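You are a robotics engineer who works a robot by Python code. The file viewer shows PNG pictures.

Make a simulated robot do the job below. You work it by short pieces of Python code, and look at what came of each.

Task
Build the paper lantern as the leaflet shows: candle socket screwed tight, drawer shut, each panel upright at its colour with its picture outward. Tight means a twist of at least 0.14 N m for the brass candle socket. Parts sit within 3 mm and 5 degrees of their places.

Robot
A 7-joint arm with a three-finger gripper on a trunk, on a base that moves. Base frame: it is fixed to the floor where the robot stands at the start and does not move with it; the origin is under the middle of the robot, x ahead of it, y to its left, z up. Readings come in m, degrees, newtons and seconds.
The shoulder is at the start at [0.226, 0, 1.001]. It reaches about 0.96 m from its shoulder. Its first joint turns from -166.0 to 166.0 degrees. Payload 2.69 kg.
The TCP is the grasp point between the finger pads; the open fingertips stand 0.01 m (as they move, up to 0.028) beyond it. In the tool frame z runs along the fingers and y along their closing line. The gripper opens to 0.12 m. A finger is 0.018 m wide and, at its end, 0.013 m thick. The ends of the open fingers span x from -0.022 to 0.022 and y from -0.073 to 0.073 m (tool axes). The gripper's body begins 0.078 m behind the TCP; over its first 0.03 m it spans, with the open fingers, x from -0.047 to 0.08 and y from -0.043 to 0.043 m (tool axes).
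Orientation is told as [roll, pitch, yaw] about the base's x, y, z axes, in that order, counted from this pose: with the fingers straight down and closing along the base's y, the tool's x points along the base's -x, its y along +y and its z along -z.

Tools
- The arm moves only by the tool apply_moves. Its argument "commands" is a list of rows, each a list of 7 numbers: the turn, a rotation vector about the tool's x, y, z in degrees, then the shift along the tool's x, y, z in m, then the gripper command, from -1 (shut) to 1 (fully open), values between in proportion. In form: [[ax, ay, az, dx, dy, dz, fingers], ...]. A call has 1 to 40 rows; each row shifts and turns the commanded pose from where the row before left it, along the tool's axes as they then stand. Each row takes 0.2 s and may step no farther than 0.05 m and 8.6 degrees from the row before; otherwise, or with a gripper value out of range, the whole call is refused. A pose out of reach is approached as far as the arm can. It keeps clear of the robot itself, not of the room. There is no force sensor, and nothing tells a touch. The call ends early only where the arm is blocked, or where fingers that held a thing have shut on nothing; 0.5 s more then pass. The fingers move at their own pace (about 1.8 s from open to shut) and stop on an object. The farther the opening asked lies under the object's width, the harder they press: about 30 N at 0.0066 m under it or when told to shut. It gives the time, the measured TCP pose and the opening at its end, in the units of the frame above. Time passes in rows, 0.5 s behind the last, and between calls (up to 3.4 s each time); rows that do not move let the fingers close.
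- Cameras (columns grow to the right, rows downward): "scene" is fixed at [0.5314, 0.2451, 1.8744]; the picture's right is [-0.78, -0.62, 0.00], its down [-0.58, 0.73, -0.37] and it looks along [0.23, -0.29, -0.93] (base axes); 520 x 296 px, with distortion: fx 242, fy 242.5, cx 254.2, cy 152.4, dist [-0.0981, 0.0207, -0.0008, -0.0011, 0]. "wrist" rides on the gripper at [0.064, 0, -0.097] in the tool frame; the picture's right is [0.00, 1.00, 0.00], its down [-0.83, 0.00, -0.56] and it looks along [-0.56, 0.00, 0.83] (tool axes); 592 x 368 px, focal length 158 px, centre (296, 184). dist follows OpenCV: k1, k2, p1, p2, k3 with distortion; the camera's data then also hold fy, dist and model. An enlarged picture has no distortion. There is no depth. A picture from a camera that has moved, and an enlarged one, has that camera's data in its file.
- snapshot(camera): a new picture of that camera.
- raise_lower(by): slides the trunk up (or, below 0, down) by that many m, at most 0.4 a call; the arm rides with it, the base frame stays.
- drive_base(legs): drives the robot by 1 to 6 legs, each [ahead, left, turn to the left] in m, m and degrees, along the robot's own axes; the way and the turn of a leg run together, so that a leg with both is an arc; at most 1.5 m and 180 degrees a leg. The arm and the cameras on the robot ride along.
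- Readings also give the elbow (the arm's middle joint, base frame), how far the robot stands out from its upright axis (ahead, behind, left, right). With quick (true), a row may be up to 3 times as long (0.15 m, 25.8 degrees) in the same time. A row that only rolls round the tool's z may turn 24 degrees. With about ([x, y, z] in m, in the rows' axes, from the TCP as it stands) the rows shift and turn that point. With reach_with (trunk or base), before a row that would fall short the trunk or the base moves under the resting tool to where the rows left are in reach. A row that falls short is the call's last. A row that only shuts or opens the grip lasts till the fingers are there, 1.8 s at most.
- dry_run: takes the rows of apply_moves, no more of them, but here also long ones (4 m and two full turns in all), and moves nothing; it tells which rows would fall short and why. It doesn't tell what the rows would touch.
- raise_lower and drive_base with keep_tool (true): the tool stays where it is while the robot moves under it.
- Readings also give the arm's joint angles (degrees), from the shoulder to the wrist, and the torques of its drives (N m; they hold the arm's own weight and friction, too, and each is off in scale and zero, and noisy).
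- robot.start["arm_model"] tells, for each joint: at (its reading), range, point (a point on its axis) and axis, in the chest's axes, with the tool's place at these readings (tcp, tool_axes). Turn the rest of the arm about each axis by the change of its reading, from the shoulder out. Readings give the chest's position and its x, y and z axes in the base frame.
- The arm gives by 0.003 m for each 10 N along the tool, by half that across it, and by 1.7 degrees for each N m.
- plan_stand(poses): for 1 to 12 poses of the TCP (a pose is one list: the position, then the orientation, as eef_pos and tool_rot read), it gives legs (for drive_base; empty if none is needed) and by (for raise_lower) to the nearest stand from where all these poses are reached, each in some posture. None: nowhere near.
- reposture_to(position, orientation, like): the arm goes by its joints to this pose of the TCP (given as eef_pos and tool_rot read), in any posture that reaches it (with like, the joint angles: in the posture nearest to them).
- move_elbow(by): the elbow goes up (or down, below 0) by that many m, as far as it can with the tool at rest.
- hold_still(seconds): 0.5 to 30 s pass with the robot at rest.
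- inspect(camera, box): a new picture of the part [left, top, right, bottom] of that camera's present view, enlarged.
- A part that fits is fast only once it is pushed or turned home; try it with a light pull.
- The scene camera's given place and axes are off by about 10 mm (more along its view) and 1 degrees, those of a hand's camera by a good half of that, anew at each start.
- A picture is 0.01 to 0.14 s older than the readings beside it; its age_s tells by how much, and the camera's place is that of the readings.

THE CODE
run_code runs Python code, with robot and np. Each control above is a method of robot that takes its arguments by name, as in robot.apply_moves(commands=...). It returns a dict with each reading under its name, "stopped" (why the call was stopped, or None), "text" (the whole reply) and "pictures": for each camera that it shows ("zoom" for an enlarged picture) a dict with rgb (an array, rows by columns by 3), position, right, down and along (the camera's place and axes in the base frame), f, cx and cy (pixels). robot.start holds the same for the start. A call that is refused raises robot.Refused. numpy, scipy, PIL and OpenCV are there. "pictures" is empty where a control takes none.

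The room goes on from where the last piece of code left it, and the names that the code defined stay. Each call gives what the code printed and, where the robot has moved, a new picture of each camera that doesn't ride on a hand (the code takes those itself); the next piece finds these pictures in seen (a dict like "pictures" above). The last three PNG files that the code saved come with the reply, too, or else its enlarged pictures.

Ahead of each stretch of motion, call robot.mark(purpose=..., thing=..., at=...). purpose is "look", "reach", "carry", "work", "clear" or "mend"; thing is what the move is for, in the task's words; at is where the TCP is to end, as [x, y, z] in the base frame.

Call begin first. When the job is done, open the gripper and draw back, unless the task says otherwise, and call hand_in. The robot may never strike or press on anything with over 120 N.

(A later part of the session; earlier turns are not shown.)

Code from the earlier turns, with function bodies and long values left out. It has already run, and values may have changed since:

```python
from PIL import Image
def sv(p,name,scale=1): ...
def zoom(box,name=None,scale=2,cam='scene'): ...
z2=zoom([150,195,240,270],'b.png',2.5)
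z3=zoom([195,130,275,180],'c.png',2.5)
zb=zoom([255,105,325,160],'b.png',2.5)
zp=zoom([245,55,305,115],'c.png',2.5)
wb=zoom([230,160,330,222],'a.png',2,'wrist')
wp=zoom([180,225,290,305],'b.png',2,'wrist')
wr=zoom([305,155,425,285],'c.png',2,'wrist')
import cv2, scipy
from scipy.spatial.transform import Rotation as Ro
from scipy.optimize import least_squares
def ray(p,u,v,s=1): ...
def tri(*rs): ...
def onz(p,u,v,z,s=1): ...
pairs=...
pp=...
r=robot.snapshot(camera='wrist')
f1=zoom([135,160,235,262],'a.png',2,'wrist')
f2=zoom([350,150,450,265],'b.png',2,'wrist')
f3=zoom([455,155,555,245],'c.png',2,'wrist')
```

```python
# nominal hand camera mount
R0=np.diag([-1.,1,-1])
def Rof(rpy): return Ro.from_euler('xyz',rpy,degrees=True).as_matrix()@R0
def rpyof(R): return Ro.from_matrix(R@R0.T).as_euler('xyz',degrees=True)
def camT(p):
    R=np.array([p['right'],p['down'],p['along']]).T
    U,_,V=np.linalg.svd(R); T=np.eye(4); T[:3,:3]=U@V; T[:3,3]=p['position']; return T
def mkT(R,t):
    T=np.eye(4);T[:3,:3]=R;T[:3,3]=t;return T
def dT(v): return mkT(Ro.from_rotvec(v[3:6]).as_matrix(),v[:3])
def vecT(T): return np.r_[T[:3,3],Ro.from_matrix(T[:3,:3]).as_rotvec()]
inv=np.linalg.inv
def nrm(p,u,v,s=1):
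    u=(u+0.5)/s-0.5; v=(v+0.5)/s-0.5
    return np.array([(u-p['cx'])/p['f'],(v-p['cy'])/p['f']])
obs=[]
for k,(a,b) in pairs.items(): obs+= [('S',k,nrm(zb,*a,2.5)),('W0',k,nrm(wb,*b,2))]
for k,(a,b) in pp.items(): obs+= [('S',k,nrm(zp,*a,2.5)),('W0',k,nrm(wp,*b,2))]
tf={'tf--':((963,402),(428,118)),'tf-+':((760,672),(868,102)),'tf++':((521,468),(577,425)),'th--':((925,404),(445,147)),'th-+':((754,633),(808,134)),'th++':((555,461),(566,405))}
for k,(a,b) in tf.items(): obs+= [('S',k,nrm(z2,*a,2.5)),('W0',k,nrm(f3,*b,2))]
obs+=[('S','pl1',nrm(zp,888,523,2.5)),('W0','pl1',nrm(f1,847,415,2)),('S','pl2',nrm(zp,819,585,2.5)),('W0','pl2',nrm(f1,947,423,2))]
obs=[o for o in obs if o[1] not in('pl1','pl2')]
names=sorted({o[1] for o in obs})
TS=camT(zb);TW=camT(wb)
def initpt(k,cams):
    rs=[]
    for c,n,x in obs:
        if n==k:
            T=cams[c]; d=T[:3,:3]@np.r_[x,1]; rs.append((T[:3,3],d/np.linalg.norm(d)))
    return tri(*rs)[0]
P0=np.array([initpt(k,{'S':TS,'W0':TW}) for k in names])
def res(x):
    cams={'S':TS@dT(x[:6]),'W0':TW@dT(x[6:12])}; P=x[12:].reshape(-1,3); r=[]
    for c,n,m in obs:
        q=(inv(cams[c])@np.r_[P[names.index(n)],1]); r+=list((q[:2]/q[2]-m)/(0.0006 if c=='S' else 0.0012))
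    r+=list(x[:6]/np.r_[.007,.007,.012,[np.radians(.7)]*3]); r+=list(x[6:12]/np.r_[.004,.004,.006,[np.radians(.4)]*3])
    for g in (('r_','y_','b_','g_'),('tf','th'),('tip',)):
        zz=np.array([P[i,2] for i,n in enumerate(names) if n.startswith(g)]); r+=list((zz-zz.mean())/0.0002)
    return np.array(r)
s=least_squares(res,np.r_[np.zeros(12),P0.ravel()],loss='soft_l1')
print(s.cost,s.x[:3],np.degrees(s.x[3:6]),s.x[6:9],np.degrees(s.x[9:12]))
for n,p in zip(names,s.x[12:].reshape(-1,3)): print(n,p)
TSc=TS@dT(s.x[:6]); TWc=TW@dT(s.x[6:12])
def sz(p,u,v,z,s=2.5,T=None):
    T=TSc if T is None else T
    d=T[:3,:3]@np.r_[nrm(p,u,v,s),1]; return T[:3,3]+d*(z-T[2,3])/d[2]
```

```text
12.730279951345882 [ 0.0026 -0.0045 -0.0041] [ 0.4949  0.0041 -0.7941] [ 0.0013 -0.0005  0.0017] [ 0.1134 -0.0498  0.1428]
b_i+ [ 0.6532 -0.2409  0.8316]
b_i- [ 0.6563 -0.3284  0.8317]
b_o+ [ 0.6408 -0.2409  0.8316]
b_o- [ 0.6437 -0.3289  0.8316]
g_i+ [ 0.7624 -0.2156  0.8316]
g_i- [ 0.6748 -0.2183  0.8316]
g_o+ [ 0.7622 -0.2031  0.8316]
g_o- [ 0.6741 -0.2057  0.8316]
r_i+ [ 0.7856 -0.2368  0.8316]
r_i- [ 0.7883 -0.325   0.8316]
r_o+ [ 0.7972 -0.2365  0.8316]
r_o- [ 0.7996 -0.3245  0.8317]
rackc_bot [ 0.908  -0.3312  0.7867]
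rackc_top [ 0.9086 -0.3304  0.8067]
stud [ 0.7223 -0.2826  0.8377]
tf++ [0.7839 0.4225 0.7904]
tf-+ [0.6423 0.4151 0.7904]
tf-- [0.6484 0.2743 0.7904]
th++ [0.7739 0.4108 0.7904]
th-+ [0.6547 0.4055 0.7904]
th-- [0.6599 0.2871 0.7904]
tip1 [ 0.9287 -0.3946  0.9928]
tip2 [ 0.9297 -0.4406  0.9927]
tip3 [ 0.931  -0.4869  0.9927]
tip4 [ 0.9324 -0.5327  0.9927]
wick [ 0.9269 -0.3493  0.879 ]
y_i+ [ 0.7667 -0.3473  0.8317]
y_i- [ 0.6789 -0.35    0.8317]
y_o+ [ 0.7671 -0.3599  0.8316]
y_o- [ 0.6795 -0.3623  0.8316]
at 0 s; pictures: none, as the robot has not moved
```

```python
def proj(p,T,X):
    X=np.atleast_2d(X); q=(X-T[:3,3])@T[:3,:3]
    return np.c_[q[:,0]/q[:,2]*p['f']+p['cx'],q[:,1]/q[:,2]*p['f']+p['cy']],q[:,2]
def scene_tiles(l,t,r,b,w=130):
    h=int(w*296/520); out=[]
    for y in range(t,b,h-10):
        for x in range(l,r,w-14):
            x0=min(x,520-w); y0=min(y,296-h)
            out.append(zoom([x0,y0,x0+w,y0+h]))
    return out
def ortho(tiles,T,x0,x1,y0,y1,z,res):
    xs=np.arange(x1,x0,-res); ys=np.arange(y1,y0,-res)
    X,Y=np.meshgrid(xs,ys,indexing='ij'); P=np.c_[X.ravel(),Y.ravel(),np.full(X.size,z)]
    out=np.zeros(X.shape+(3,),np.uint8)
    for p in tiles:
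        uv,d=proj(p,T,P); u=uv[:,0].reshape(X.shape).astype(np.float32); v=uv[:,1].reshape(X.shape).astype(np.float32)
        H,W=p['rgb'].shape[:2]; ok=(u>0)&(u<W-1)&(v>0)&(v<H-1)&(d.reshape(X.shape)>0)
        im=cv2.remap(np.asarray(p['rgb']).astype(np.uint8),u,v,cv2.INTER_CUBIC); out[ok]=im[ok]
    return out,xs,ys
tiles0=scene_tiles(100,15,380,296)
o,xs,ys=ortho(tiles0,TSc,0.5,1.25,-0.8,0.7,0.785,0.001)
o=np.ascontiguousarray(o)
for x in np.arange(0.5,1.25,0.1):
    i=int(round((1.25-x)/0.001)); cv2.line(o,(0,i),(o.shape[1],i),(0,255,255),1); cv2.putText(o,'%.1f'%x,(2,i-2),0,0.5,(255,255,255),1)
for y in np.arange(-0.7,0.7,0.1):
    j=int(round((0.7-y)/0.001)); cv2.line(o,(j,0),(j,o.shape[0]),(0,255,255),1); cv2.putText(o,'%.1f'%y,(j+2,14),0,0.5,(255,255,255),1)
Image.fromarray(o).save('a.png')
```

```text
at 0 s; pictures: a.png
```

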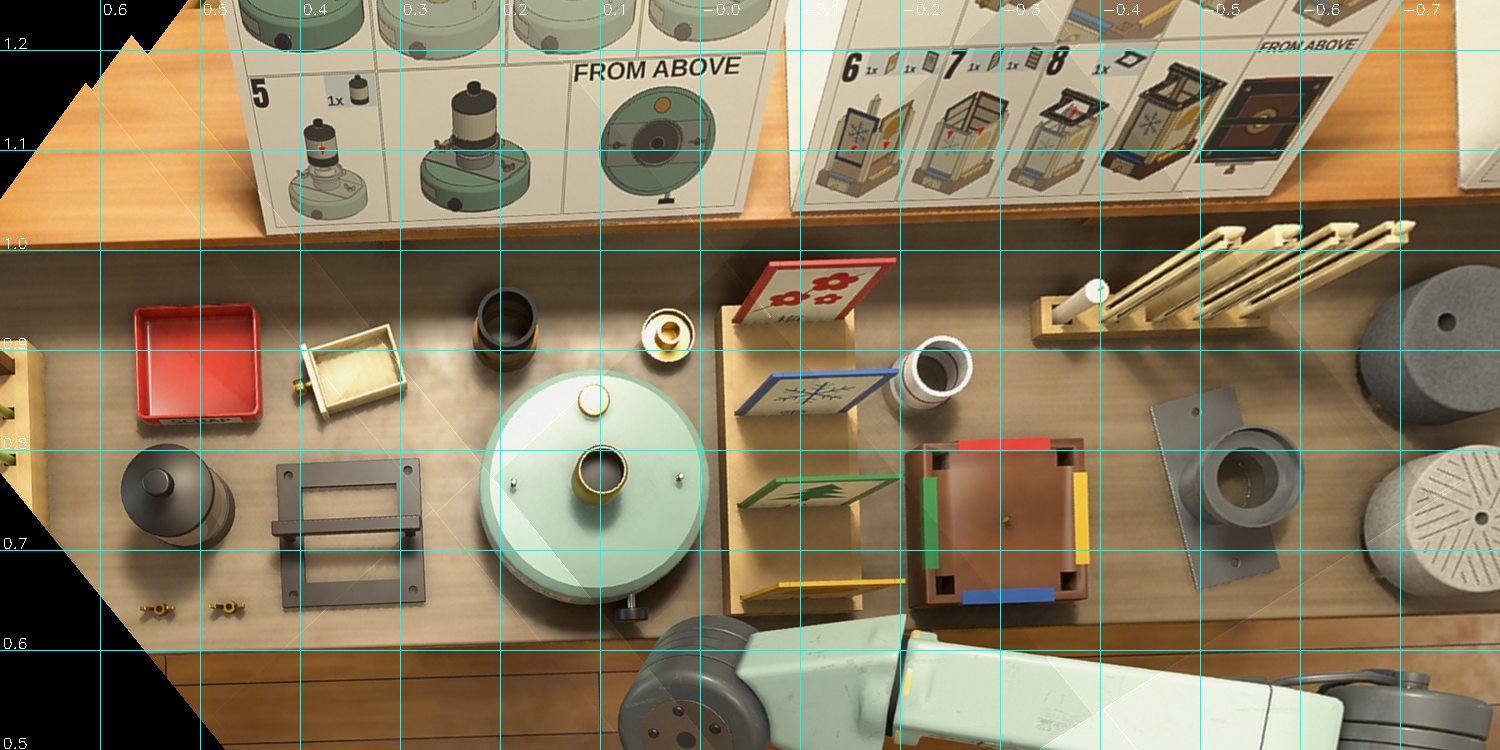

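```python
def rayT(p,T,u,v,s):
    d=T[:3,:3]@np.r_[nrm(p,u,v,s),1]; return T[:3,3],d/np.linalg.norm(d)
def t2(ps,a,pw,b): 
    x,e=tri(rayT(ps,TSc,*a,2.5),rayT(pw,TWc,*b,2)); return x,round(e[0],4)
print('leaf',t2(zp,(470,304),wp,(745,539)),t2(zp,(347,436),wp,(975,535)),t2(zp,(540,129),wp,(535,664)),t2(zp,(457,211),wp,(698,661)))
print('blue top',t2(z3,(716,285),f2,(469,710)),t2(z3,(942,16),f2,(196,714)))
print('green top',t2(z3,(1188,186),f2,(225,568)))
print('red top',t2(z3,(462,100),wr,(627,704)))
print('blue foot',t2(z3,(938,200),f2,(134,467)))
print('rack corner',t2(z3,(457,271),f2,(0,0))[1])
wl=zoom([215,272,375,330],'a.png',2,'wrist')
zl=zoom([190,75,270,125],'b.png',2.5)
zd=zoom([150,190,215,235],'c.png',2.5)
```

```text
leaf (array([ 0.992 , -0.3802,  0.9257]), np.float64(0.0001)) (array([ 0.9901, -0.2997,  0.9248]), np.float64(0.0004)) (array([ 1.0094, -0.446 ,  0.957 ]), np.float64(0.0001)) (array([ 1.0096, -0.392 ,  0.9563]), np.float64(0.0006))
blue top (array([ 0.8232, -0.0263,  0.9478]), np.float64(0.0004)) (array([ 0.8271, -0.1327,  0.9478]), np.float64(0.0001))
green top (array([ 0.7384, -0.1357,  0.9471]), np.float64(0.0002))
red top (array([ 0.9185, -0.0244,  0.9463]), np.float64(0.0005))
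blue foot (array([ 0.8283, -0.1336,  0.8173]), np.float64(0.0017))
rack corner 0.1569
at 0 s; pictures: a.png, b.png, c.png
```

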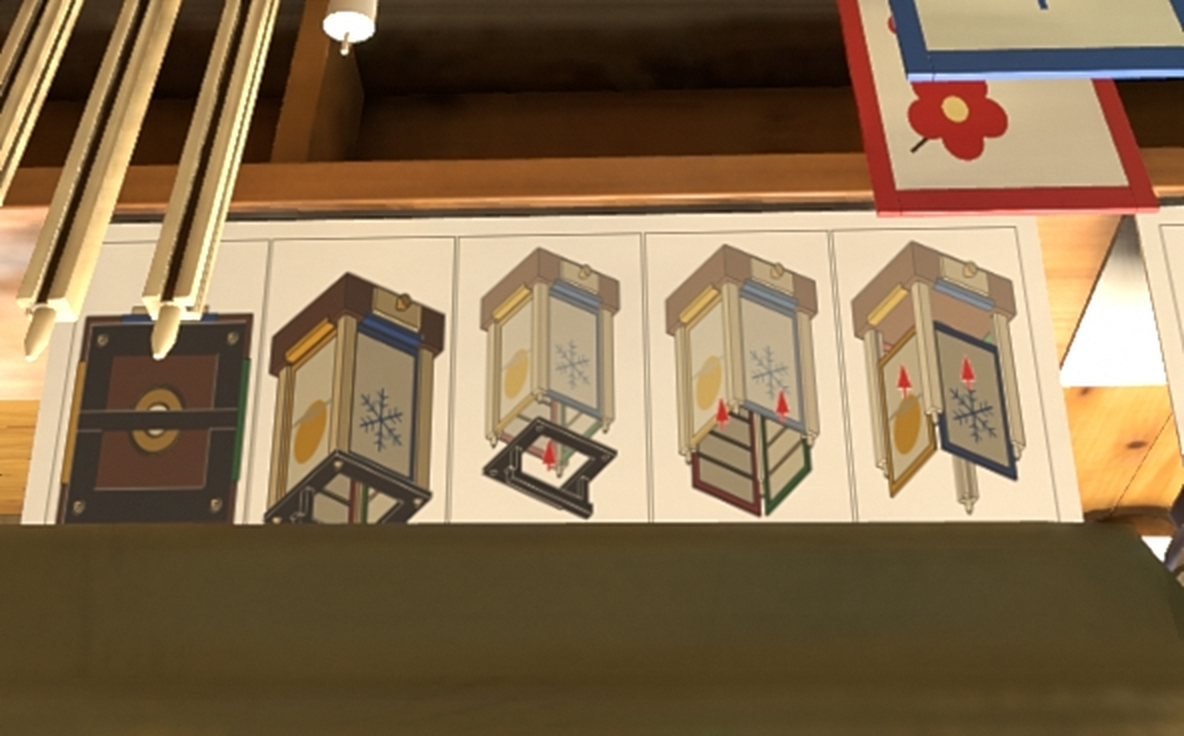

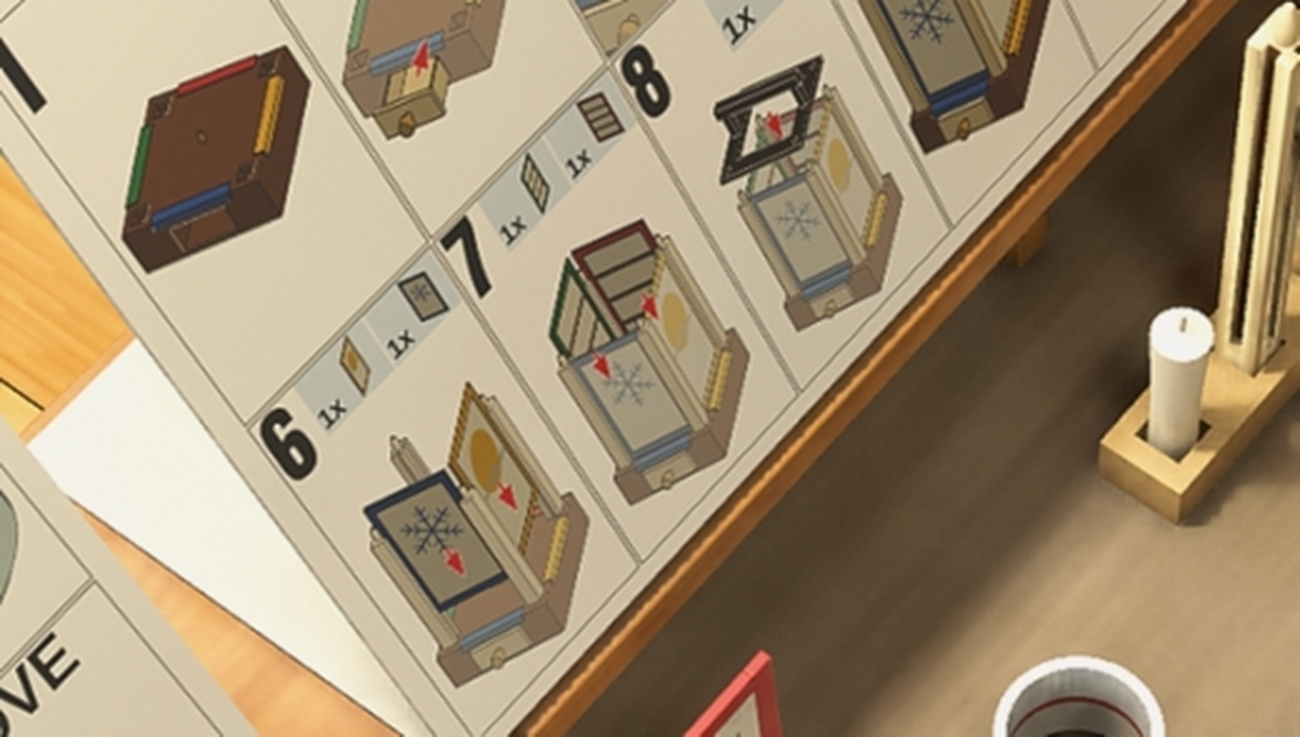

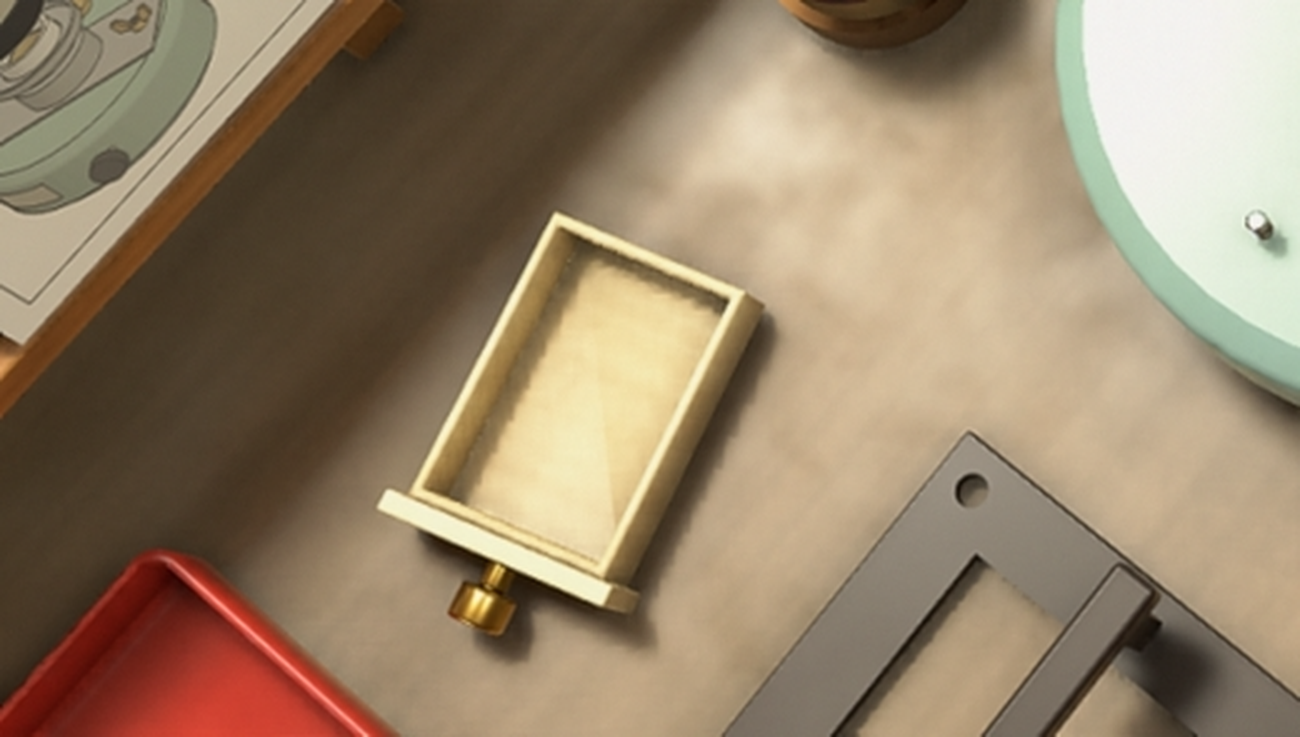

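```python
for nm,(u,v),z in [('back far',(556,212),0.806),('back near',(744,292),0.806),('front far',(412,488),0.806),('front near',(606,575),0.806),('plate far',(377,510),0.81),('plate near',(604,608),0.81),('knob',(476,622),0.797)]:
    print(nm,sz(zd,u,v,z))
print('socket',sz(z3,413,441,0.795),sz(z3,331,441,0.795),sz(z3,495,441,0.795))
Tt0=mkT(Rof(robot.start['tool_rot']),robot.start['eef_pos'])
print(inv(Tt0)@TW)
AM=robot.start['arm_model']
def fk(q,chest):
    T=np.eye(4); pts=[]
    for i in range(7):
        p=np.array(AM['point'][i]); a=np.array(AM['axis'][i]); a=a/np.linalg.norm(a)
        pts.append((T@np.r_[p,1])[:3]+chest)
        R=Ro.from_rotvec(a*np.radians(q[i]-AM['at'][i])).as_matrix()
        T=T@mkT(R,p-R@p)
    Tt=T@mkT(np.array(AM['tool_axes']).T,AM['tcp']); Tt[:3,3]+=chest
    return Tt,np.array(pts)
print(fk(robot.start['joint angles'],np.array(robot.start['chest position']))[0])
A=[[0.868,0.36,0.812,0,0,-73],[0.868,0.36,1.0,0,0,-73],[0.53,-0.285,0.815,0,0,0],[0.91,0.035,0.82,0,0,0],[0.722,-0.283,0.86,0,0,0],[0.92,-0.349,0.87,0,-40,0]]
print(robot.plan_stand(poses=A)['text'])
B=[[0.932,-0.533,1.04,0,0,0],[0.66,-0.23,1.04,0,0,0],[0.92,-0.08,0.95,0,0,90],[0.648,-0.08,0.95,0,0,90],[0.66,-0.285,1.14,0,0,90],[0.78,-0.285,1.14,0,0,90],[0.715,0.347,0.85,0,0,90]]
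print(robot.plan_stand(poses=B)['text'])
print(robot.plan_stand(poses=(A+B)[:12])['text'])
print(robot.dry_run(commands=[[0,0,0,-0.1,0,-0.07,1],[0,0,0,0,0,-0.04,1]]))
```

```text
back far [0.9183 0.3102 0.806 ]
back near [0.8615 0.2926 0.806 ]
front far [0.8942 0.3876 0.806 ]
front near [0.8365 0.37   0.806 ]
plate far [0.8959 0.397  0.81  ]
plate near [0.8296 0.3759 0.81  ]
knob [0.8576 0.4021 0.797 ]
socket [0.9111 0.0341 0.795 ] [0.9317 0.0509 0.795 ] [0.8905 0.0173 0.795 ]
[[ 0.0055 -0.8324 -0.5542  0.0634]
 [ 1.      0.0055  0.0017 -0.0002]
 [ 0.0017 -0.5542  0.8324 -0.0964]
 [ 0.      0.      0.      1.    ]]
[[-1.      0.002  -0.001   0.5092]
 [ 0.002   1.      0.0001 -0.2409]
 [ 0.001   0.0001 -1.      1.0758]
 [ 0.      0.      0.      1.    ]]
legs: [[0.225, 0.075, 0.0]]
by: 0.0
legs: [[0.225, -0.15, 0.0]]
by: 0.0
legs: None
by: None
{'stopped': None, 'text': 'would fall short: row 2 (row 2: joint 2, 6 at its end (1 is at the shoulder); short by 0.037 m and 0.0 degrees; no clear posture reaches the last pose from here; it does with the tool turned by [-15.0, 0.0, 0.0] degrees about the base axes; with reach_with the robot looks for a place from which the rows are in reach)', 'would fall short': 'row 2 (row 2: joint 2, 6 at its end (1 is at the shoulder); short by 0.037 m and 0.0 degrees; no clear posture reaches the last pose from here; it does with the tool turned by [-15.0, 0.0, 0.0] degrees about the base axes; with reach_with the robot looks for a place from which the rows are in reach)', 'pictures': {}}
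at 0 s; pictures: scene
```

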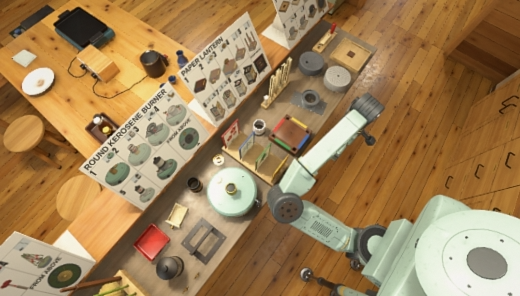

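```python
import pickle,time
ca,sa=0.8324,0.5542
ang=np.arctan2(0.5556,0.8314); ca,sa=np.cos(ang),np.sin(ang)
XN=mkT(np.array([[0,-ca,-sa],[1,0,0],[0,-sa,ca]]),[0.064,0,-0.097])
ST=[]   # stations: rest poses with readings and pictures
def station(r,cmd=None):
    w=robot.snapshot(camera='wrist')['pictures']['wrist']
    st={'r':{k:v for k,v in r.items() if k not in('pictures','arm_model')},'w':w,'cmd':None if cmd is None else np.array(cmd),'pics':[],'i':len(ST)}
    st['Tr']=mkT(Rof(r['tool_rot']),r['eef_pos']); st['Tc']=camT(w)@inv(XN)
    ST.append(st)
    print('st',st['i'],'t',r['t'],'stop',r['stopped'],'pos',r['eef_pos'],'rot',r['tool_rot'],'| cam->',st['Tc'][:3,3],np.round(rpyof(st['Tc'][:3,:3]),2),'open',r['opening'])
    print('   q',r['joint angles'],'tau',r['joint torques'],'elbow',r['elbow'],'trunk',r['trunk travel left (down, up)'][1])
    if cmd is not None: print('   cmd',np.array(cmd))
    return st
s0=station(robot.start); s0['pics']+=[wb,wp,wr,f1,f2,f3,wl]
def wtiles(st,w=148):
    h=int(round(w*368/592)); out=[]
    for y in range(0,320,h-6):
        for x in range(0,592-10,w-10):
            x0=min(x,592-w); y0=min(y,368-h)
            out.append(zoom([x0,y0,x0+w,y0+h],cam='wrist'))
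    st['tiles']=out
t=time.time(); wtiles(s0); print(len(s0['tiles']),time.time()-t)
robot.mark(purpose='reach',thing='drawer',at=[0.872,0.356,0.812])
r=robot.drive_base(legs=[[0.2,0.05,0]]); print(r['text'])
s1=station(r); sv(s1['w'],'a.png',2)
```

```text
st 0 t 0.0 stop None pos [0.5082, -0.2403, 1.0765] rot [0.0, -0.1, 0.0] | cam-> [ 0.5086 -0.2403  1.0758] [-0.1   0.    0.32] open 0.1201
   q [-20.7, 113.3, 56.5, 107.1, 55.4, 111.6, 79.8] tau [-0.65, 13.05, -9.77, -3.79, -0.05, 0.21, -0.2] elbow [0.5389, 0.0883, 1.1593] trunk 0.035
20 6.259560585021973
t: 1.9
eef_pos: [0.7022, -0.1907, 1.0759]
tool_rot: [0.0, -0.1, 0.1]
opening: 0.1201
joint angles: [-20.7, 113.3, 56.5, 107.1, 55.4, 111.5, 79.8]
joint torques: [-0.5, 13.07, -9.63, -4.29, -0.02, 0.21, -0.15]
elbow: [0.7308, 0.1348, 1.16]
trunk travel left (down, up): [-0.578, 0.035]
robot x, y, heading: [0.1931, 0.0472, 0.2]
stands out: [0.609, 0.306, 0.306, 0.322]
chest position: [0.3196, 0.05, 1.0009]
chest axes: [[1.0, 0.0023, -0.0002], [-0.0023, 1.0, 0.0], [0.0002, 0.0, 1.0]]
st 1 t 1.9 stop None pos [0.7022, -0.1907, 1.0759] rot [0.0, -0.1, 0.1] | cam-> [ 0.7025 -0.1906  1.0768] [-0.05 -0.02  0.34] open 0.1201
   q [-20.7, 113.3, 56.5, 107.1, 55.4, 111.5, 79.8] tau [-0.5, 13.07, -9.63, -4.29, -0.02, 0.21, -0.15] elbow [0.7308, 0.1348, 1.16] trunk 0.035
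at 2 s; pictures: scene, a.png
```

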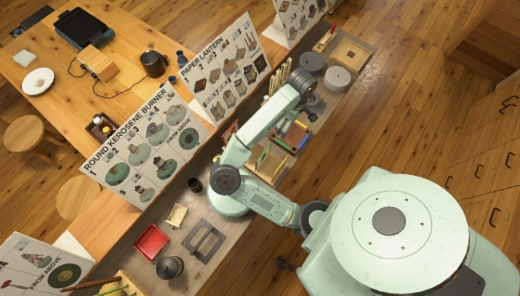

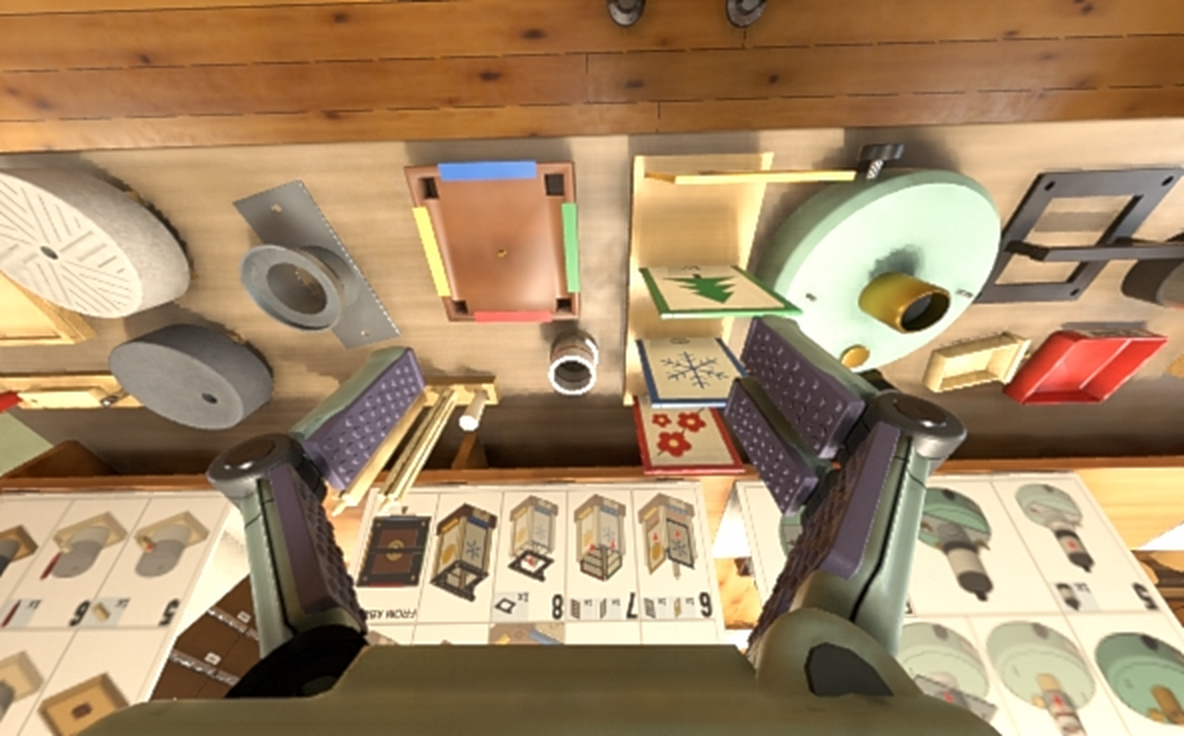

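```python
wtiles(s1)
def wz(st,box,name=None,scale=2,rot=False):
    z=zoom(box,None,cam='wrist'); st['pics'].append(z); z['st']=st['i']
    if name:
        im=Image.fromarray(np.asarray(z['rgb']).astype(np.uint8)); im=im.resize((im.width*scale,im.height*scale),Image.LANCZOS)
        (im.rotate(180) if rot else im).save(name)
    return z
b1=wz(s1,[180,77,316,163],'a.png')
l1=wz(s1,[170,243,272,308],'b.png',rot=True)
d1=wz(s1,[440,150,539,211],'c.png')
```

```text
at 2 s; pictures: a.png, b.png, c.png
```

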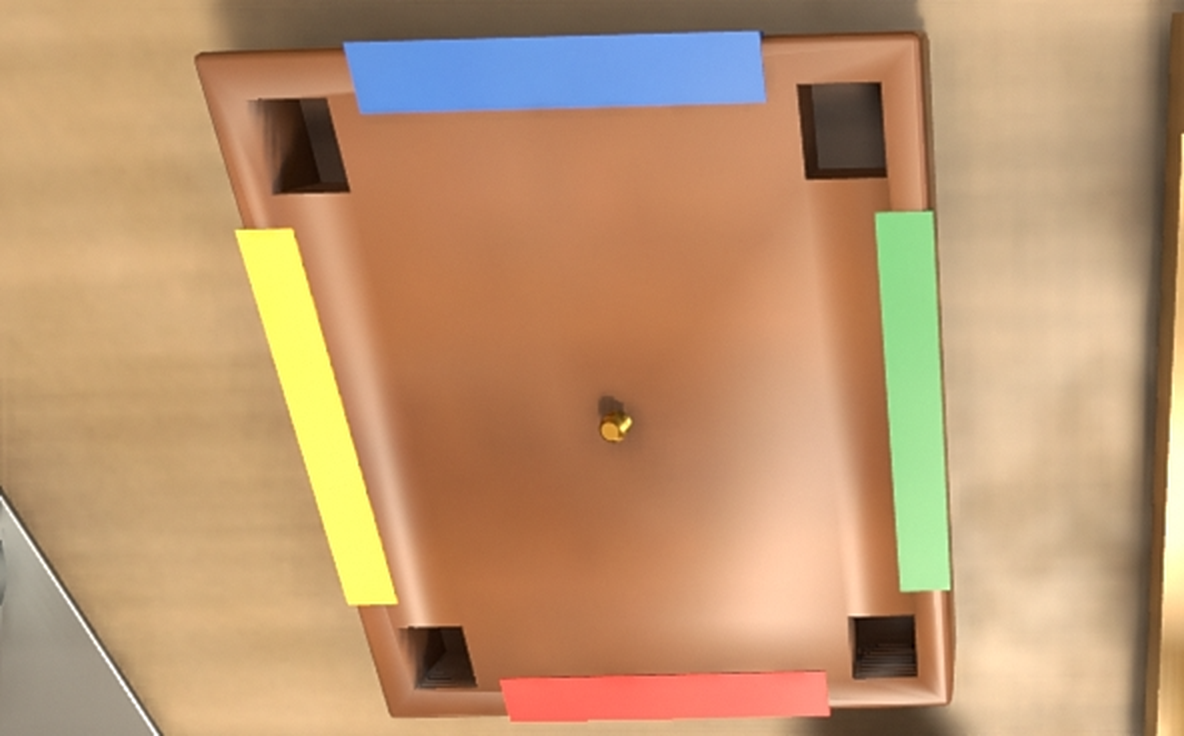

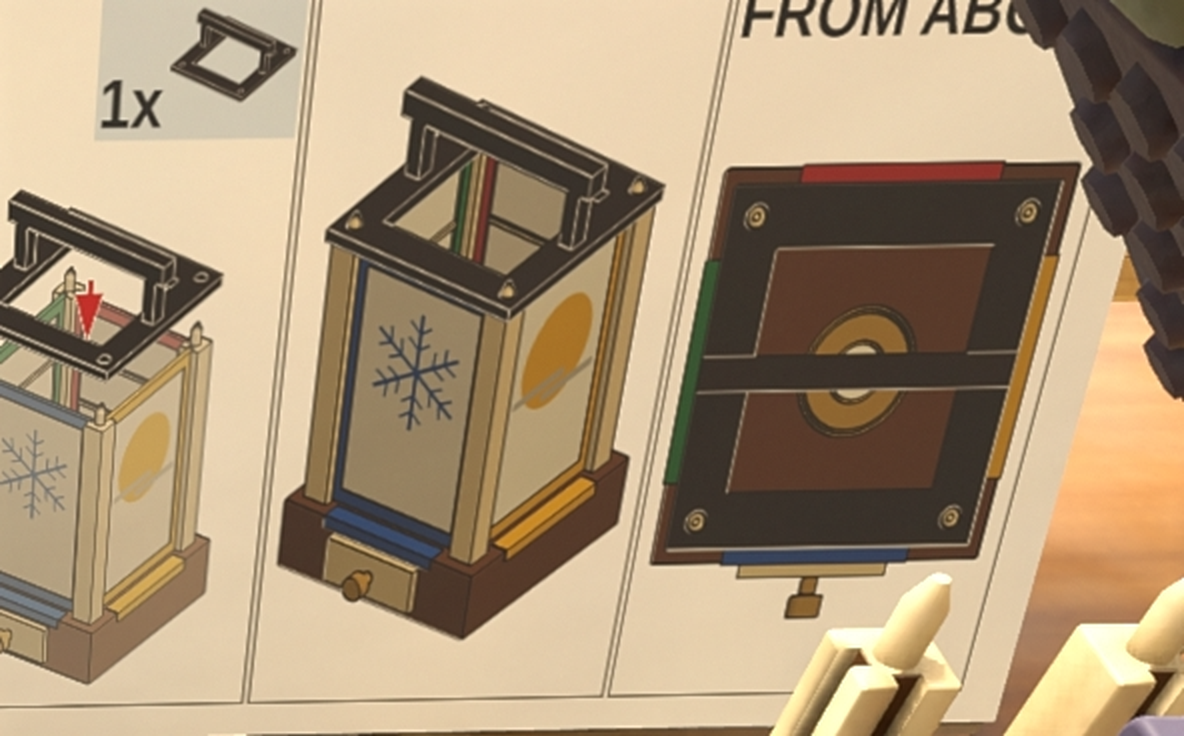

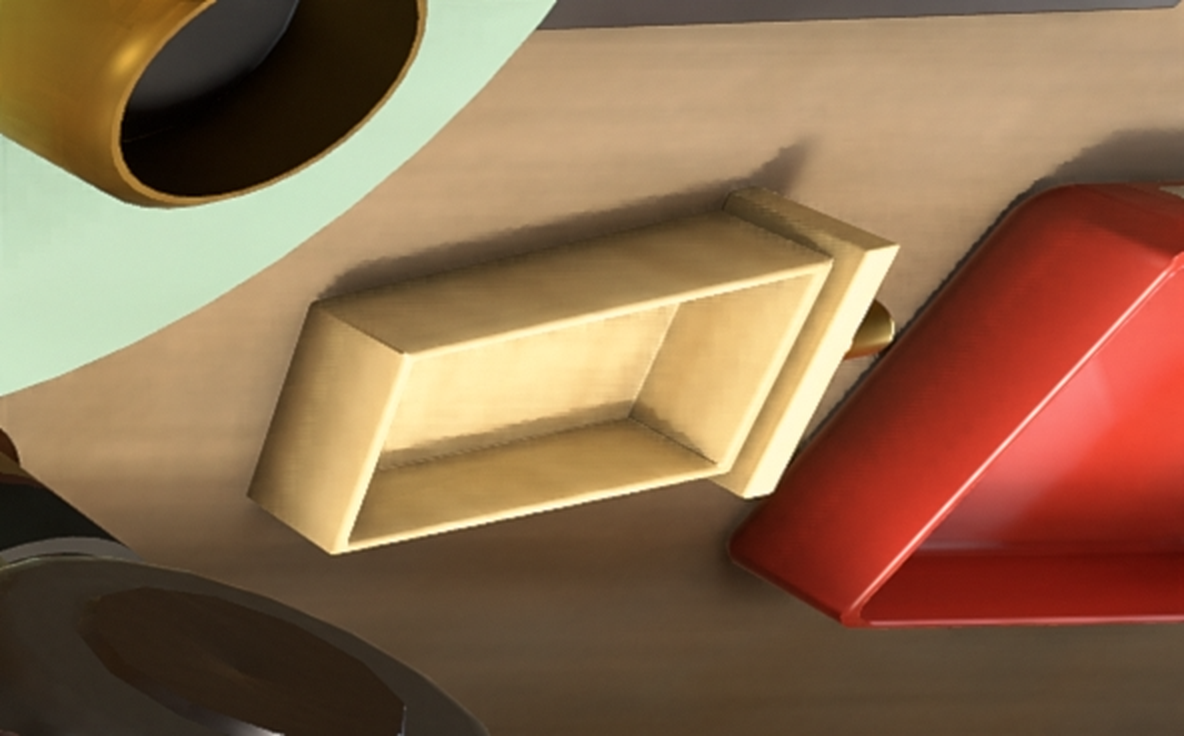

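```python
from scipy.ndimage import map_coordinates, gaussian_filter1d
def nrm(p,u,v,s=1): return np.array([((u+0.5)/s-p['cx'])/p['f'],((v+0.5)/s-p['cy'])/p['f']])
def proj(p,T,X):
    X=np.atleast_2d(X); q=(X-T[:3,3])@T[:3,:3]
    return np.c_[q[:,0]/q[:,2]*p['f']+p['cx']-0.5,q[:,1]/q[:,2]*p['f']+p['cy']-0.5],q[:,2]
def findedge(p,a,b,w=3.0,trim=0.12,pol=0,minlen=4):
    """sub-pixel straight edge near segment a-b (pixel index coords). pol>0: brighter on the left normal side"""
    im=np.asarray(p['rgb']).astype(float); H,W=im.shape[:2]
    a=np.array(a,float);b=np.array(b,float);L=np.linalg.norm(b-a)
    if L<minlen: return None
    t=(b-a)/L;n=np.array([-t[1],t[0]])
    ss=np.linspace(trim*L,(1-trim)*L,int(np.clip(L,6,120))); C=a+ss[:,None]*t
    ok=(C[:,0]>w+2)&(C[:,0]<W-w-3)&(C[:,1]>w+2)&(C[:,1]<H-w-3); ss=ss[ok];C=C[ok]
    if len(ss)<5: return None
    ds=np.arange(-w-2,w+2.01,0.25); Q=C[:,None,:]+ds[None,:,None]*n
    pr=np.stack([map_coordinates(im[...,c],[Q[...,1],Q[...,0]],order=1) for c in range(3)],-1)
    g=gaussian_filter1d(pr,2.5,axis=1,order=1)*4
    G=np.linalg.norm(g,axis=2) if pol==0 else np.maximum(pol*g.sum(2)/1.732,0)
    # best line by search over the two end offsets
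    cand=np.arange(-w,w+.01,0.25); u=(ss-ss[0])/max(ss[-1]-ss[0],1e-6)
    D=cand[:,None,None]*(1-u)+cand[None,:,None]*u
    idx=np.clip(np.round((D-ds[0])/0.25).astype(int),0,len(ds)-1)
    sc=G[np.arange(len(ss))[None,None,:],idx].mean(2); i,j=np.unravel_index(sc.argmax(),sc.shape)
    d0=D[i,j]; off=[];wt=[]
    for k in range(len(ss)):
        m=np.where(np.abs(ds-d0[k])<=1.0)[0]; q=m[G[k,m].argmax()]; q=np.clip(q,1,len(ds)-2)
        den=G[k,q-1]-2*G[k,q]+G[k,q+1]; e=0.5*(G[k,q-1]-G[k,q+1])/den if den<0 else 0
        off.append(ds[q]+0.25*np.clip(e,-1,1)); wt.append(G[k,q])
    off=np.array(off);wt=np.array(wt);wt=np.minimum(wt,np.median(wt))+1e-6;ww=wt.copy()
    for _ in range(4):
        c=np.polyfit(u,off,1,w=ww); e=off-np.polyval(c,u); ww=wt/np.sqrt(1+(e/0.25)**2)
    A=C[0]+n*np.polyval(c,0);B=C[-1]+n*np.polyval(c,1)
    return A,B,float(sc.max()),float(np.sqrt(np.median(e**2)))
PR={}  # name -> [value, prior mean, sigma]
def par(n,v,s): PR[n]=[float(v),float(v),float(s)]
def V(): return {k:v[0] for k,v in PR.items()}
def par6(n,sp,sr,v=(0,)*6):
    sp=np.ones(3)*sp; sr=np.ones(3)*sr
    for i in range(3): par(f'{n}{i}',v[i],sp[i]); par(f'{n}{i+3}',v[i+3],np.radians(sr[i]))
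def g6(v,n): return np.array([v[f'{n}{i}'] for i in range(6)])
def rv2R(r):
    return cv2.Rodrigues(np.asarray(r,float))[0]
def dT(v): return mkT(rv2R(v[3:6]),v[:3])
def Rz(a): a=np.radians(a); return np.array([[np.cos(a),-np.sin(a),0],[np.sin(a),np.cos(a),0],[0,0,1]])
par6('X',[.004,.004,.006],0.5); par6('S',[.007,.007,.012],0.8); par('fw',0,0.001); par('fs',0,0.001)
def addst(st):
    d=vecT(inv(st['Tr'])@st['Tc']); st['T0']=st['Tr']@dT(d*np.r_[.5,.5,.5,.3,.3,.3]); par6(f"s{st['i']}_",0.0004,0.1)
def toolT(v,i): return ST[i]['T0']@dT(g6(v,f's{i}_'))
def CT(v,c):
    if c=='S': return TS@dT(g6(v,'S'))
    if c=='T': return XN@dT(g6(v,'X'))
    return toolT(v,c)@XN@dT(g6(v,'X'))
addst(s0);addst(s1)
OBJ={}  # name -> (pose fn, points fn, edges)
for n,val,s in [('hs',.0585,.003),('hw',.0087,.002),('so',.078,.003),('si',.066,.003),('sl',.044,.003),('sh',.001,.001),('bW',.077,.003),('bH',.045,.005),('slw',.031,.003),('slf',-.038,.005),('slt',-.014,.005),('stud',.008,.004),('zt',.785,.01)]: par(n,val,s)
def basepts(v):
    P={}
    for k,c in enumerate('rgby'):
        R=Rz(90*k)
        for nm,x,y in(('o-',v['so'],-v['sl']),('o+',v['so'],v['sl']),('i-',v['si'],-v['sl']),('i+',v['si'],v['sl'])): P[c+nm]=R@[x,y,v['sh']]
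        for j,(a,b) in enumerate(((-1,-1),(1,-1),(1,1),(-1,1))): P[f'h{k}{j}']=R@[v['hs']+a*v['hw'],v['hs']+b*v['hw'],0]
        P[f'c{k}']=R@[v['bW'],v['bW'],0]; P[f'd{k}']=R@[v['bW'],v['bW'],-v['bH']]
    P['stud']=np.array([0,0,v['stud']])
    for nm,y,z in(('sf-',-1,'slf'),('sf+',1,'slf'),('st-',-1,'slt'),('st+',1,'slt')): P[nm]=np.array([-v['bW'],y*v['slw'],v[z]])
    return P
BE=[(c+a,c+b) for c in 'rgby' for a,b in(('o-','o+'),('o+','i+'),('i+','i-'),('i-','o-'))]+[(f'h{k}{j}',f'h{k}{(j+1)%4}') for k in range(4) for j in range(4)]
def newbase(n,x,y,yaw):
    par(n+'x',x,.02);par(n+'y',y,.02);par(n+'a',yaw,5)
    OBJ[n]=(lambda v:mkT(Rz(v[n+'a']),[v[n+'x'],v[n+'y'],v['zt']+v['bH']]),basepts,BE)
newbase('B0',.7207,-.2828,1.8)
for n,val,s in [('dL',.081,.004),('dW',.03,.002),('dH',.024,.004),('dt',.003,.001),('pW',.035,.002),('pH',.029,.004),('pB',0,.002),('pt',.006,.002)]: par(n,val,s)
def drpts(v):  # origin: bottom, middle of the plate's inner face; x to the back
    P={}
    for s,y in(('-',-1),('+',1)):
        P['bt'+s]=[v['dL'],y*v['dW'],v['dH']];P['bb'+s]=[v['dL'],y*v['dW'],0];P['ft'+s]=[0,y*v['dW'],v['dH']];P['fb'+s]=[0,y*v['dW'],0]
        P['ibt'+s]=[v['dL']-v['dt'],y*(v['dW']-v['dt']),v['dH']];P['ift'+s]=[v['dt'],y*(v['dW']-v['dt']),v['dH']]
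        P['pit'+s]=[0,y*v['pW'],v['pH']];P['pot'+s]=[-v['pt'],y*v['pW'],v['pH']];P['pib'+s]=[0,y*v['pW'],v['pB']];P['pob'+s]=[-v['pt'],y*v['pW'],v['pB']]
    return {k:np.array(x,float) for k,x in P.items()}
DE=[('bt-','bt+'),('bt-','ft-'),('bt+','ft+'),('pot-','pot+'),('pit-','pit+'),('pit-','pot-'),('pit+','pot+'),('bb-','bb+'),('bb-','fb-'),('bb+','fb+'),('pob-','pob+'),('ibt-','ibt+'),('ibt-','ift-'),('ibt+','ift+')]
par('Dx',.865,.02);par('Dy',.379,.02);par('Da',-72.5,5);par('Dp',0,1);par('Dz',0,.001)
OBJ['D']=(lambda v:mkT(Rz(v['Da'])@rv2R([0,np.radians(v['Dp']),0]),[v['Dx'],v['Dy'],v['zt']+v['Dz']]),drpts,DE)
OB=[]
def addpt(c,p,o,k,u,v_,s=2,sig=0.6): OB.append(dict(c=c,o=o,k=(k,),m=nrm(p,u,v_,s),sg=sig/p['f'],p=id(p)))
def wpts(v,o):
    T=OBJ[o][0](v); return {k:T[:3,:3]@x+T[:3,3] for k,x in OBJ[o][1](v).items()}
def addedges(c,p,o,edges=None,w=2.5,ming=6,sig=0.25,verbose=False,frac=(0,1),pol=0,maxr=0.35):
    v=V();P=wpts(v,o);T=CT(v,c);n=0
    for e in (edges or OBJ[o][2]):
        a,b=P[e[0]],P[e[1]]; fr=e[2] if len(e)>2 else frac
        uv,d=proj(p,T,[a+(b-a)*fr[0],a+(b-a)*fr[1]])
        OB[:]=[q for q in OB if not(q['p']==id(p) and q['o']==o and q['k']==tuple(e[:2]))]
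        if d.min()<=0: continue
        f=findedge(p,uv[0],uv[1],w,pol=pol)
        if verbose: print(e,None if f is None else (round(f[2],1),round(f[3],2)))
        if f is None or f[2]<ming or f[3]>maxr: continue
        L=np.linalg.norm(f[0]-f[1])
        OB.append(dict(c=c,o=o,k=tuple(e[:2]),m=np.array([nrm(p,*f[0]),nrm(p,*f[1])]),sg=sig*np.sqrt(1+15/L)/p['f'],p=id(p))); n+=1
    return n
def resid(v,obs):
    C={};W={};out=[]
    for q in obs:
        c=q['c']
        if c not in C: C[c]=CT(v,c)
        if q['o'] not in W: W[q['o']]=wpts(v,q['o'])
        T=C[c];P=W[q['o']];fs=1+v['fs' if c=='S' else 'fw']
        a=(P[q['k'][0]]-T[:3,3])@T[:3,:3]
        if 'fn' in q: out.append(q['fn'](v,T,P,q)/q['sg'])
        elif len(q['k'])==1: out.append((a[:2]/a[2]-q['m']/fs)/q['sg'])
        else:
            b=(P[q['k'][1]]-T[:3,3])@T[:3,:3]
            l=np.array([a[1]*b[2]-a[2]*b[1],a[2]*b[0]-a[0]*b[2],a[0]*b[1]-a[1]*b[0]]); l/=np.hypot(l[0],l[1])
            out.append(((q['m']/fs)@l[:2]+l[2])/q['sg'])
    return out
class Track(dict):
    def __init__(s,d): super().__init__(d); s.used=set()
    def __getitem__(s,k): s.used.add(k); return super().__getitem__(k)
SD={}
def solve(free=None,obs=None,it=8,quiet=False):
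    obs=OB if obs is None else obs
    groups={}
    for q in obs: groups.setdefault((q['c'],q['o']),[]).append(q)
    use={}
    for g,l in groups.items():
        t=Track(V()); resid(t,l); use[g]=t.used
    names=sorted(set().union(*use.values())); names=[n for n in names if free is None or free(n)]; ix={n:i for i,n in enumerate(names)}
    for _ in range(it):
        v=V(); sg=np.array([PR[n][2] for n in names]); H=np.eye(len(names)); gvec=np.array([(v[n]-PR[n][1])/PR[n][2] for n in names]); cost=0;N=0
        for g,l in groups.items():
            ns=[n for n in use[g] if n in ix]
            if not ns: continue
            r=np.concatenate(resid(v,l)); J=np.zeros((len(r),len(ns)))
            for j,n in enumerate(ns):
                o=v[n]; v[n]=o+1e-4*PR[n][2]; J[:,j]=(np.concatenate(resid(v,l))-r)/1e-4; v[n]=o
            w=1/np.sqrt(1+(r/1.5)**2) if _<it-3 else 1/(1+(r/2.5)**2)
            ii=[ix[n] for n in ns]; H[np.ix_(ii,ii)]+=J.T@(J*w[:,None]); gvec[ii]+=J.T@(w*r); cost+=(w*r*r).sum();N+=len(r)
        d=-np.linalg.solve(H,gvec)
        for n,x in zip(names,d*sg): PR[n][0]+=x
    SD.update(dict(zip(names,np.sqrt(np.diag(inv(H)))*sg)))
    if not quiet: print('rms %.2f n %d last step %.3g'%(np.sqrt(cost/max(N,1)),N,np.abs(d).max()))
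def show(*ns): print('  '.join('%s=%.4f(%.4f)'%(n,PR[n][0],SD.get(n,0)) for n in ns))
def show6(n): v=V(); x=g6(v,n); s=g6({k:SD.get(k,0) for k in v},n); print(n,np.round(x[:3]*1000,2),np.round(np.degrees(x[3:]),2),'sd',np.round(s[:3]*1000,2),np.round(np.degrees(s[3:]),2))
def overlay(c,p,objs,name,scale=2,extra=None):
    v=V();T=CT(v,c); im=cv2.resize(np.asarray(p['rgb']).astype(np.uint8),None,fx=scale,fy=scale,interpolation=cv2.INTER_CUBIC)
    segs=[]
    for o in objs:
        P=wpts(v,o); segs+=[(P[e[0]],P[e[1]]) for e in OBJ[o][2]]
    for a,b in segs+(extra or []):
        uv,d=proj(p,T,[a,b])
        if d.min()>0 and np.abs(uv).max()<1e4:
            uv=np.round(((uv+0.5)*scale-0.5)*16).astype(int); cv2.line(im,tuple(map(int,uv[0])),tuple(map(int,uv[1])),(0,255,255),1,cv2.LINE_AA,4)
    Image.fromarray(im).save(name)
# coarse points
mp={'r_o-':'ro-','r_o+':'ro+','y_o+':'yo+','y_o-':'yo-','b_o-':'bo+','b_o+':'bo-','g_o+':'go-','g_o-':'go+','stud':'stud'}
for k,n in mp.items(): addpt('S',zb,'B0',n,*pairs[k][0],2.5,1); addpt(0,wb,'B0',n,*pairs[k][1],2,1)
for n,uv in {'bo+':(343,42),'bo-':(761,31),'yo-':(235,230),'yo+':(347,605),'go+':(932,211),'go-':(950,590),'ro-':(510,721),'ro+':(830,715),'stud':(611,429)}.items(): addpt(1,b1,'B0',n,*uv,2,1)
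for n,uv in {'bt+':(556,212),'bt-':(744,290),'bb-':(764,305),'pot+':(377,510),'pot-':(604,608),'pit+':(387,489),'pit-':(614,585)}.items(): addpt('S',zd,'D',n,*uv,2.5,.8)
for n,uv in {'bt+':(333,553),'bt-':(404,353),'bb-':(313,303),'bb+':(248,494),'ft-':(832,259),'pot-':(900,245),'pit-':(868,251),'pit+':(744,498),'pot+':(769,494),'pib-':(730,191),'pob-':(757,186)}.items(): addpt(1,d1,'D',n,*uv,2,.8)
solve()
for c,p in(('S',zb),(0,wb),(1,b1)): print(addedges(c,p,'B0',w=2))
solve()
for c,p in(('S',zb),(0,wb),(1,b1)): print(addedges(c,p,'B0',w=1.25))
print(addedges(0,wb,'B0',[('d1','d2')],w=3,ming=2,verbose=True))
addpt(0,wb,'B0','sf-',440,100,2,1.5);addpt(0,wb,'B0','sf+',712,96,2,.7)
solve(); show6('X');show6('S');show('B0x','B0y','B0a','zt','bH','hs','hw','so','si','sl','sh','stud','slw','slf');show('Dx','Dy','Da','Dp','Dz','dL','dW','dH','pW','pH','pB','pt')
overlay(0,wb,['B0'],'a.png');overlay(1,b1,['B0'],'b.png');overlay(1,d1,['D'],'c.png')
```

```text
rms 0.49 n 90 last step 3.7e-05
31
31
28
rms 0.68 n 270 last step 0.00398
32
31
30
('d1', 'd2') (10.1, 0.12)
1
rms 0.74 n 282 last step 0.00713
X [ 0.82 -2.19  0.97] [0.32 0.2  0.17] sd [3.45 3.44 4.74] [0.08 0.13 0.16]
S [-1.86 -7.15 -9.12] [ 0.29  0.18 -0.57] sd [4.23 3.91 5.35] [0.13 0.15 0.16]
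B0x=0.7192(0.0039)  B0y=-0.2820(0.0035)  B0a=1.5269(0.1740)  zt=0.7836(0.0047)  bH=0.0447(0.0013)  hs=0.0600(0.0002)  hw=0.0090(0.0000)  so=0.0789(0.0003)  si=0.0659(0.0002)  sl=0.0441(0.0001)  sh=0.0011(0.0001)  stud=0.0087(0.0006)  slw=0.0307(0.0003)  slf=-0.0332(0.0013)
Dx=0.8662(0.0042)  Dy=0.3839(0.0041)  Da=-72.6887(0.2351)  Dp=-0.0876(0.2709)  Dz=0.0002(0.0009)  dL=0.0832(0.0004)  dW=0.0297(0.0002)  dH=0.0233(0.0003)  pW=0.0348(0.0002)  pH=0.0285(0.0004)  pB=0.0006(0.0005)  pt=0.0056(0.0002)
at 2 s; pictures: a.png, b.png, c.png
```

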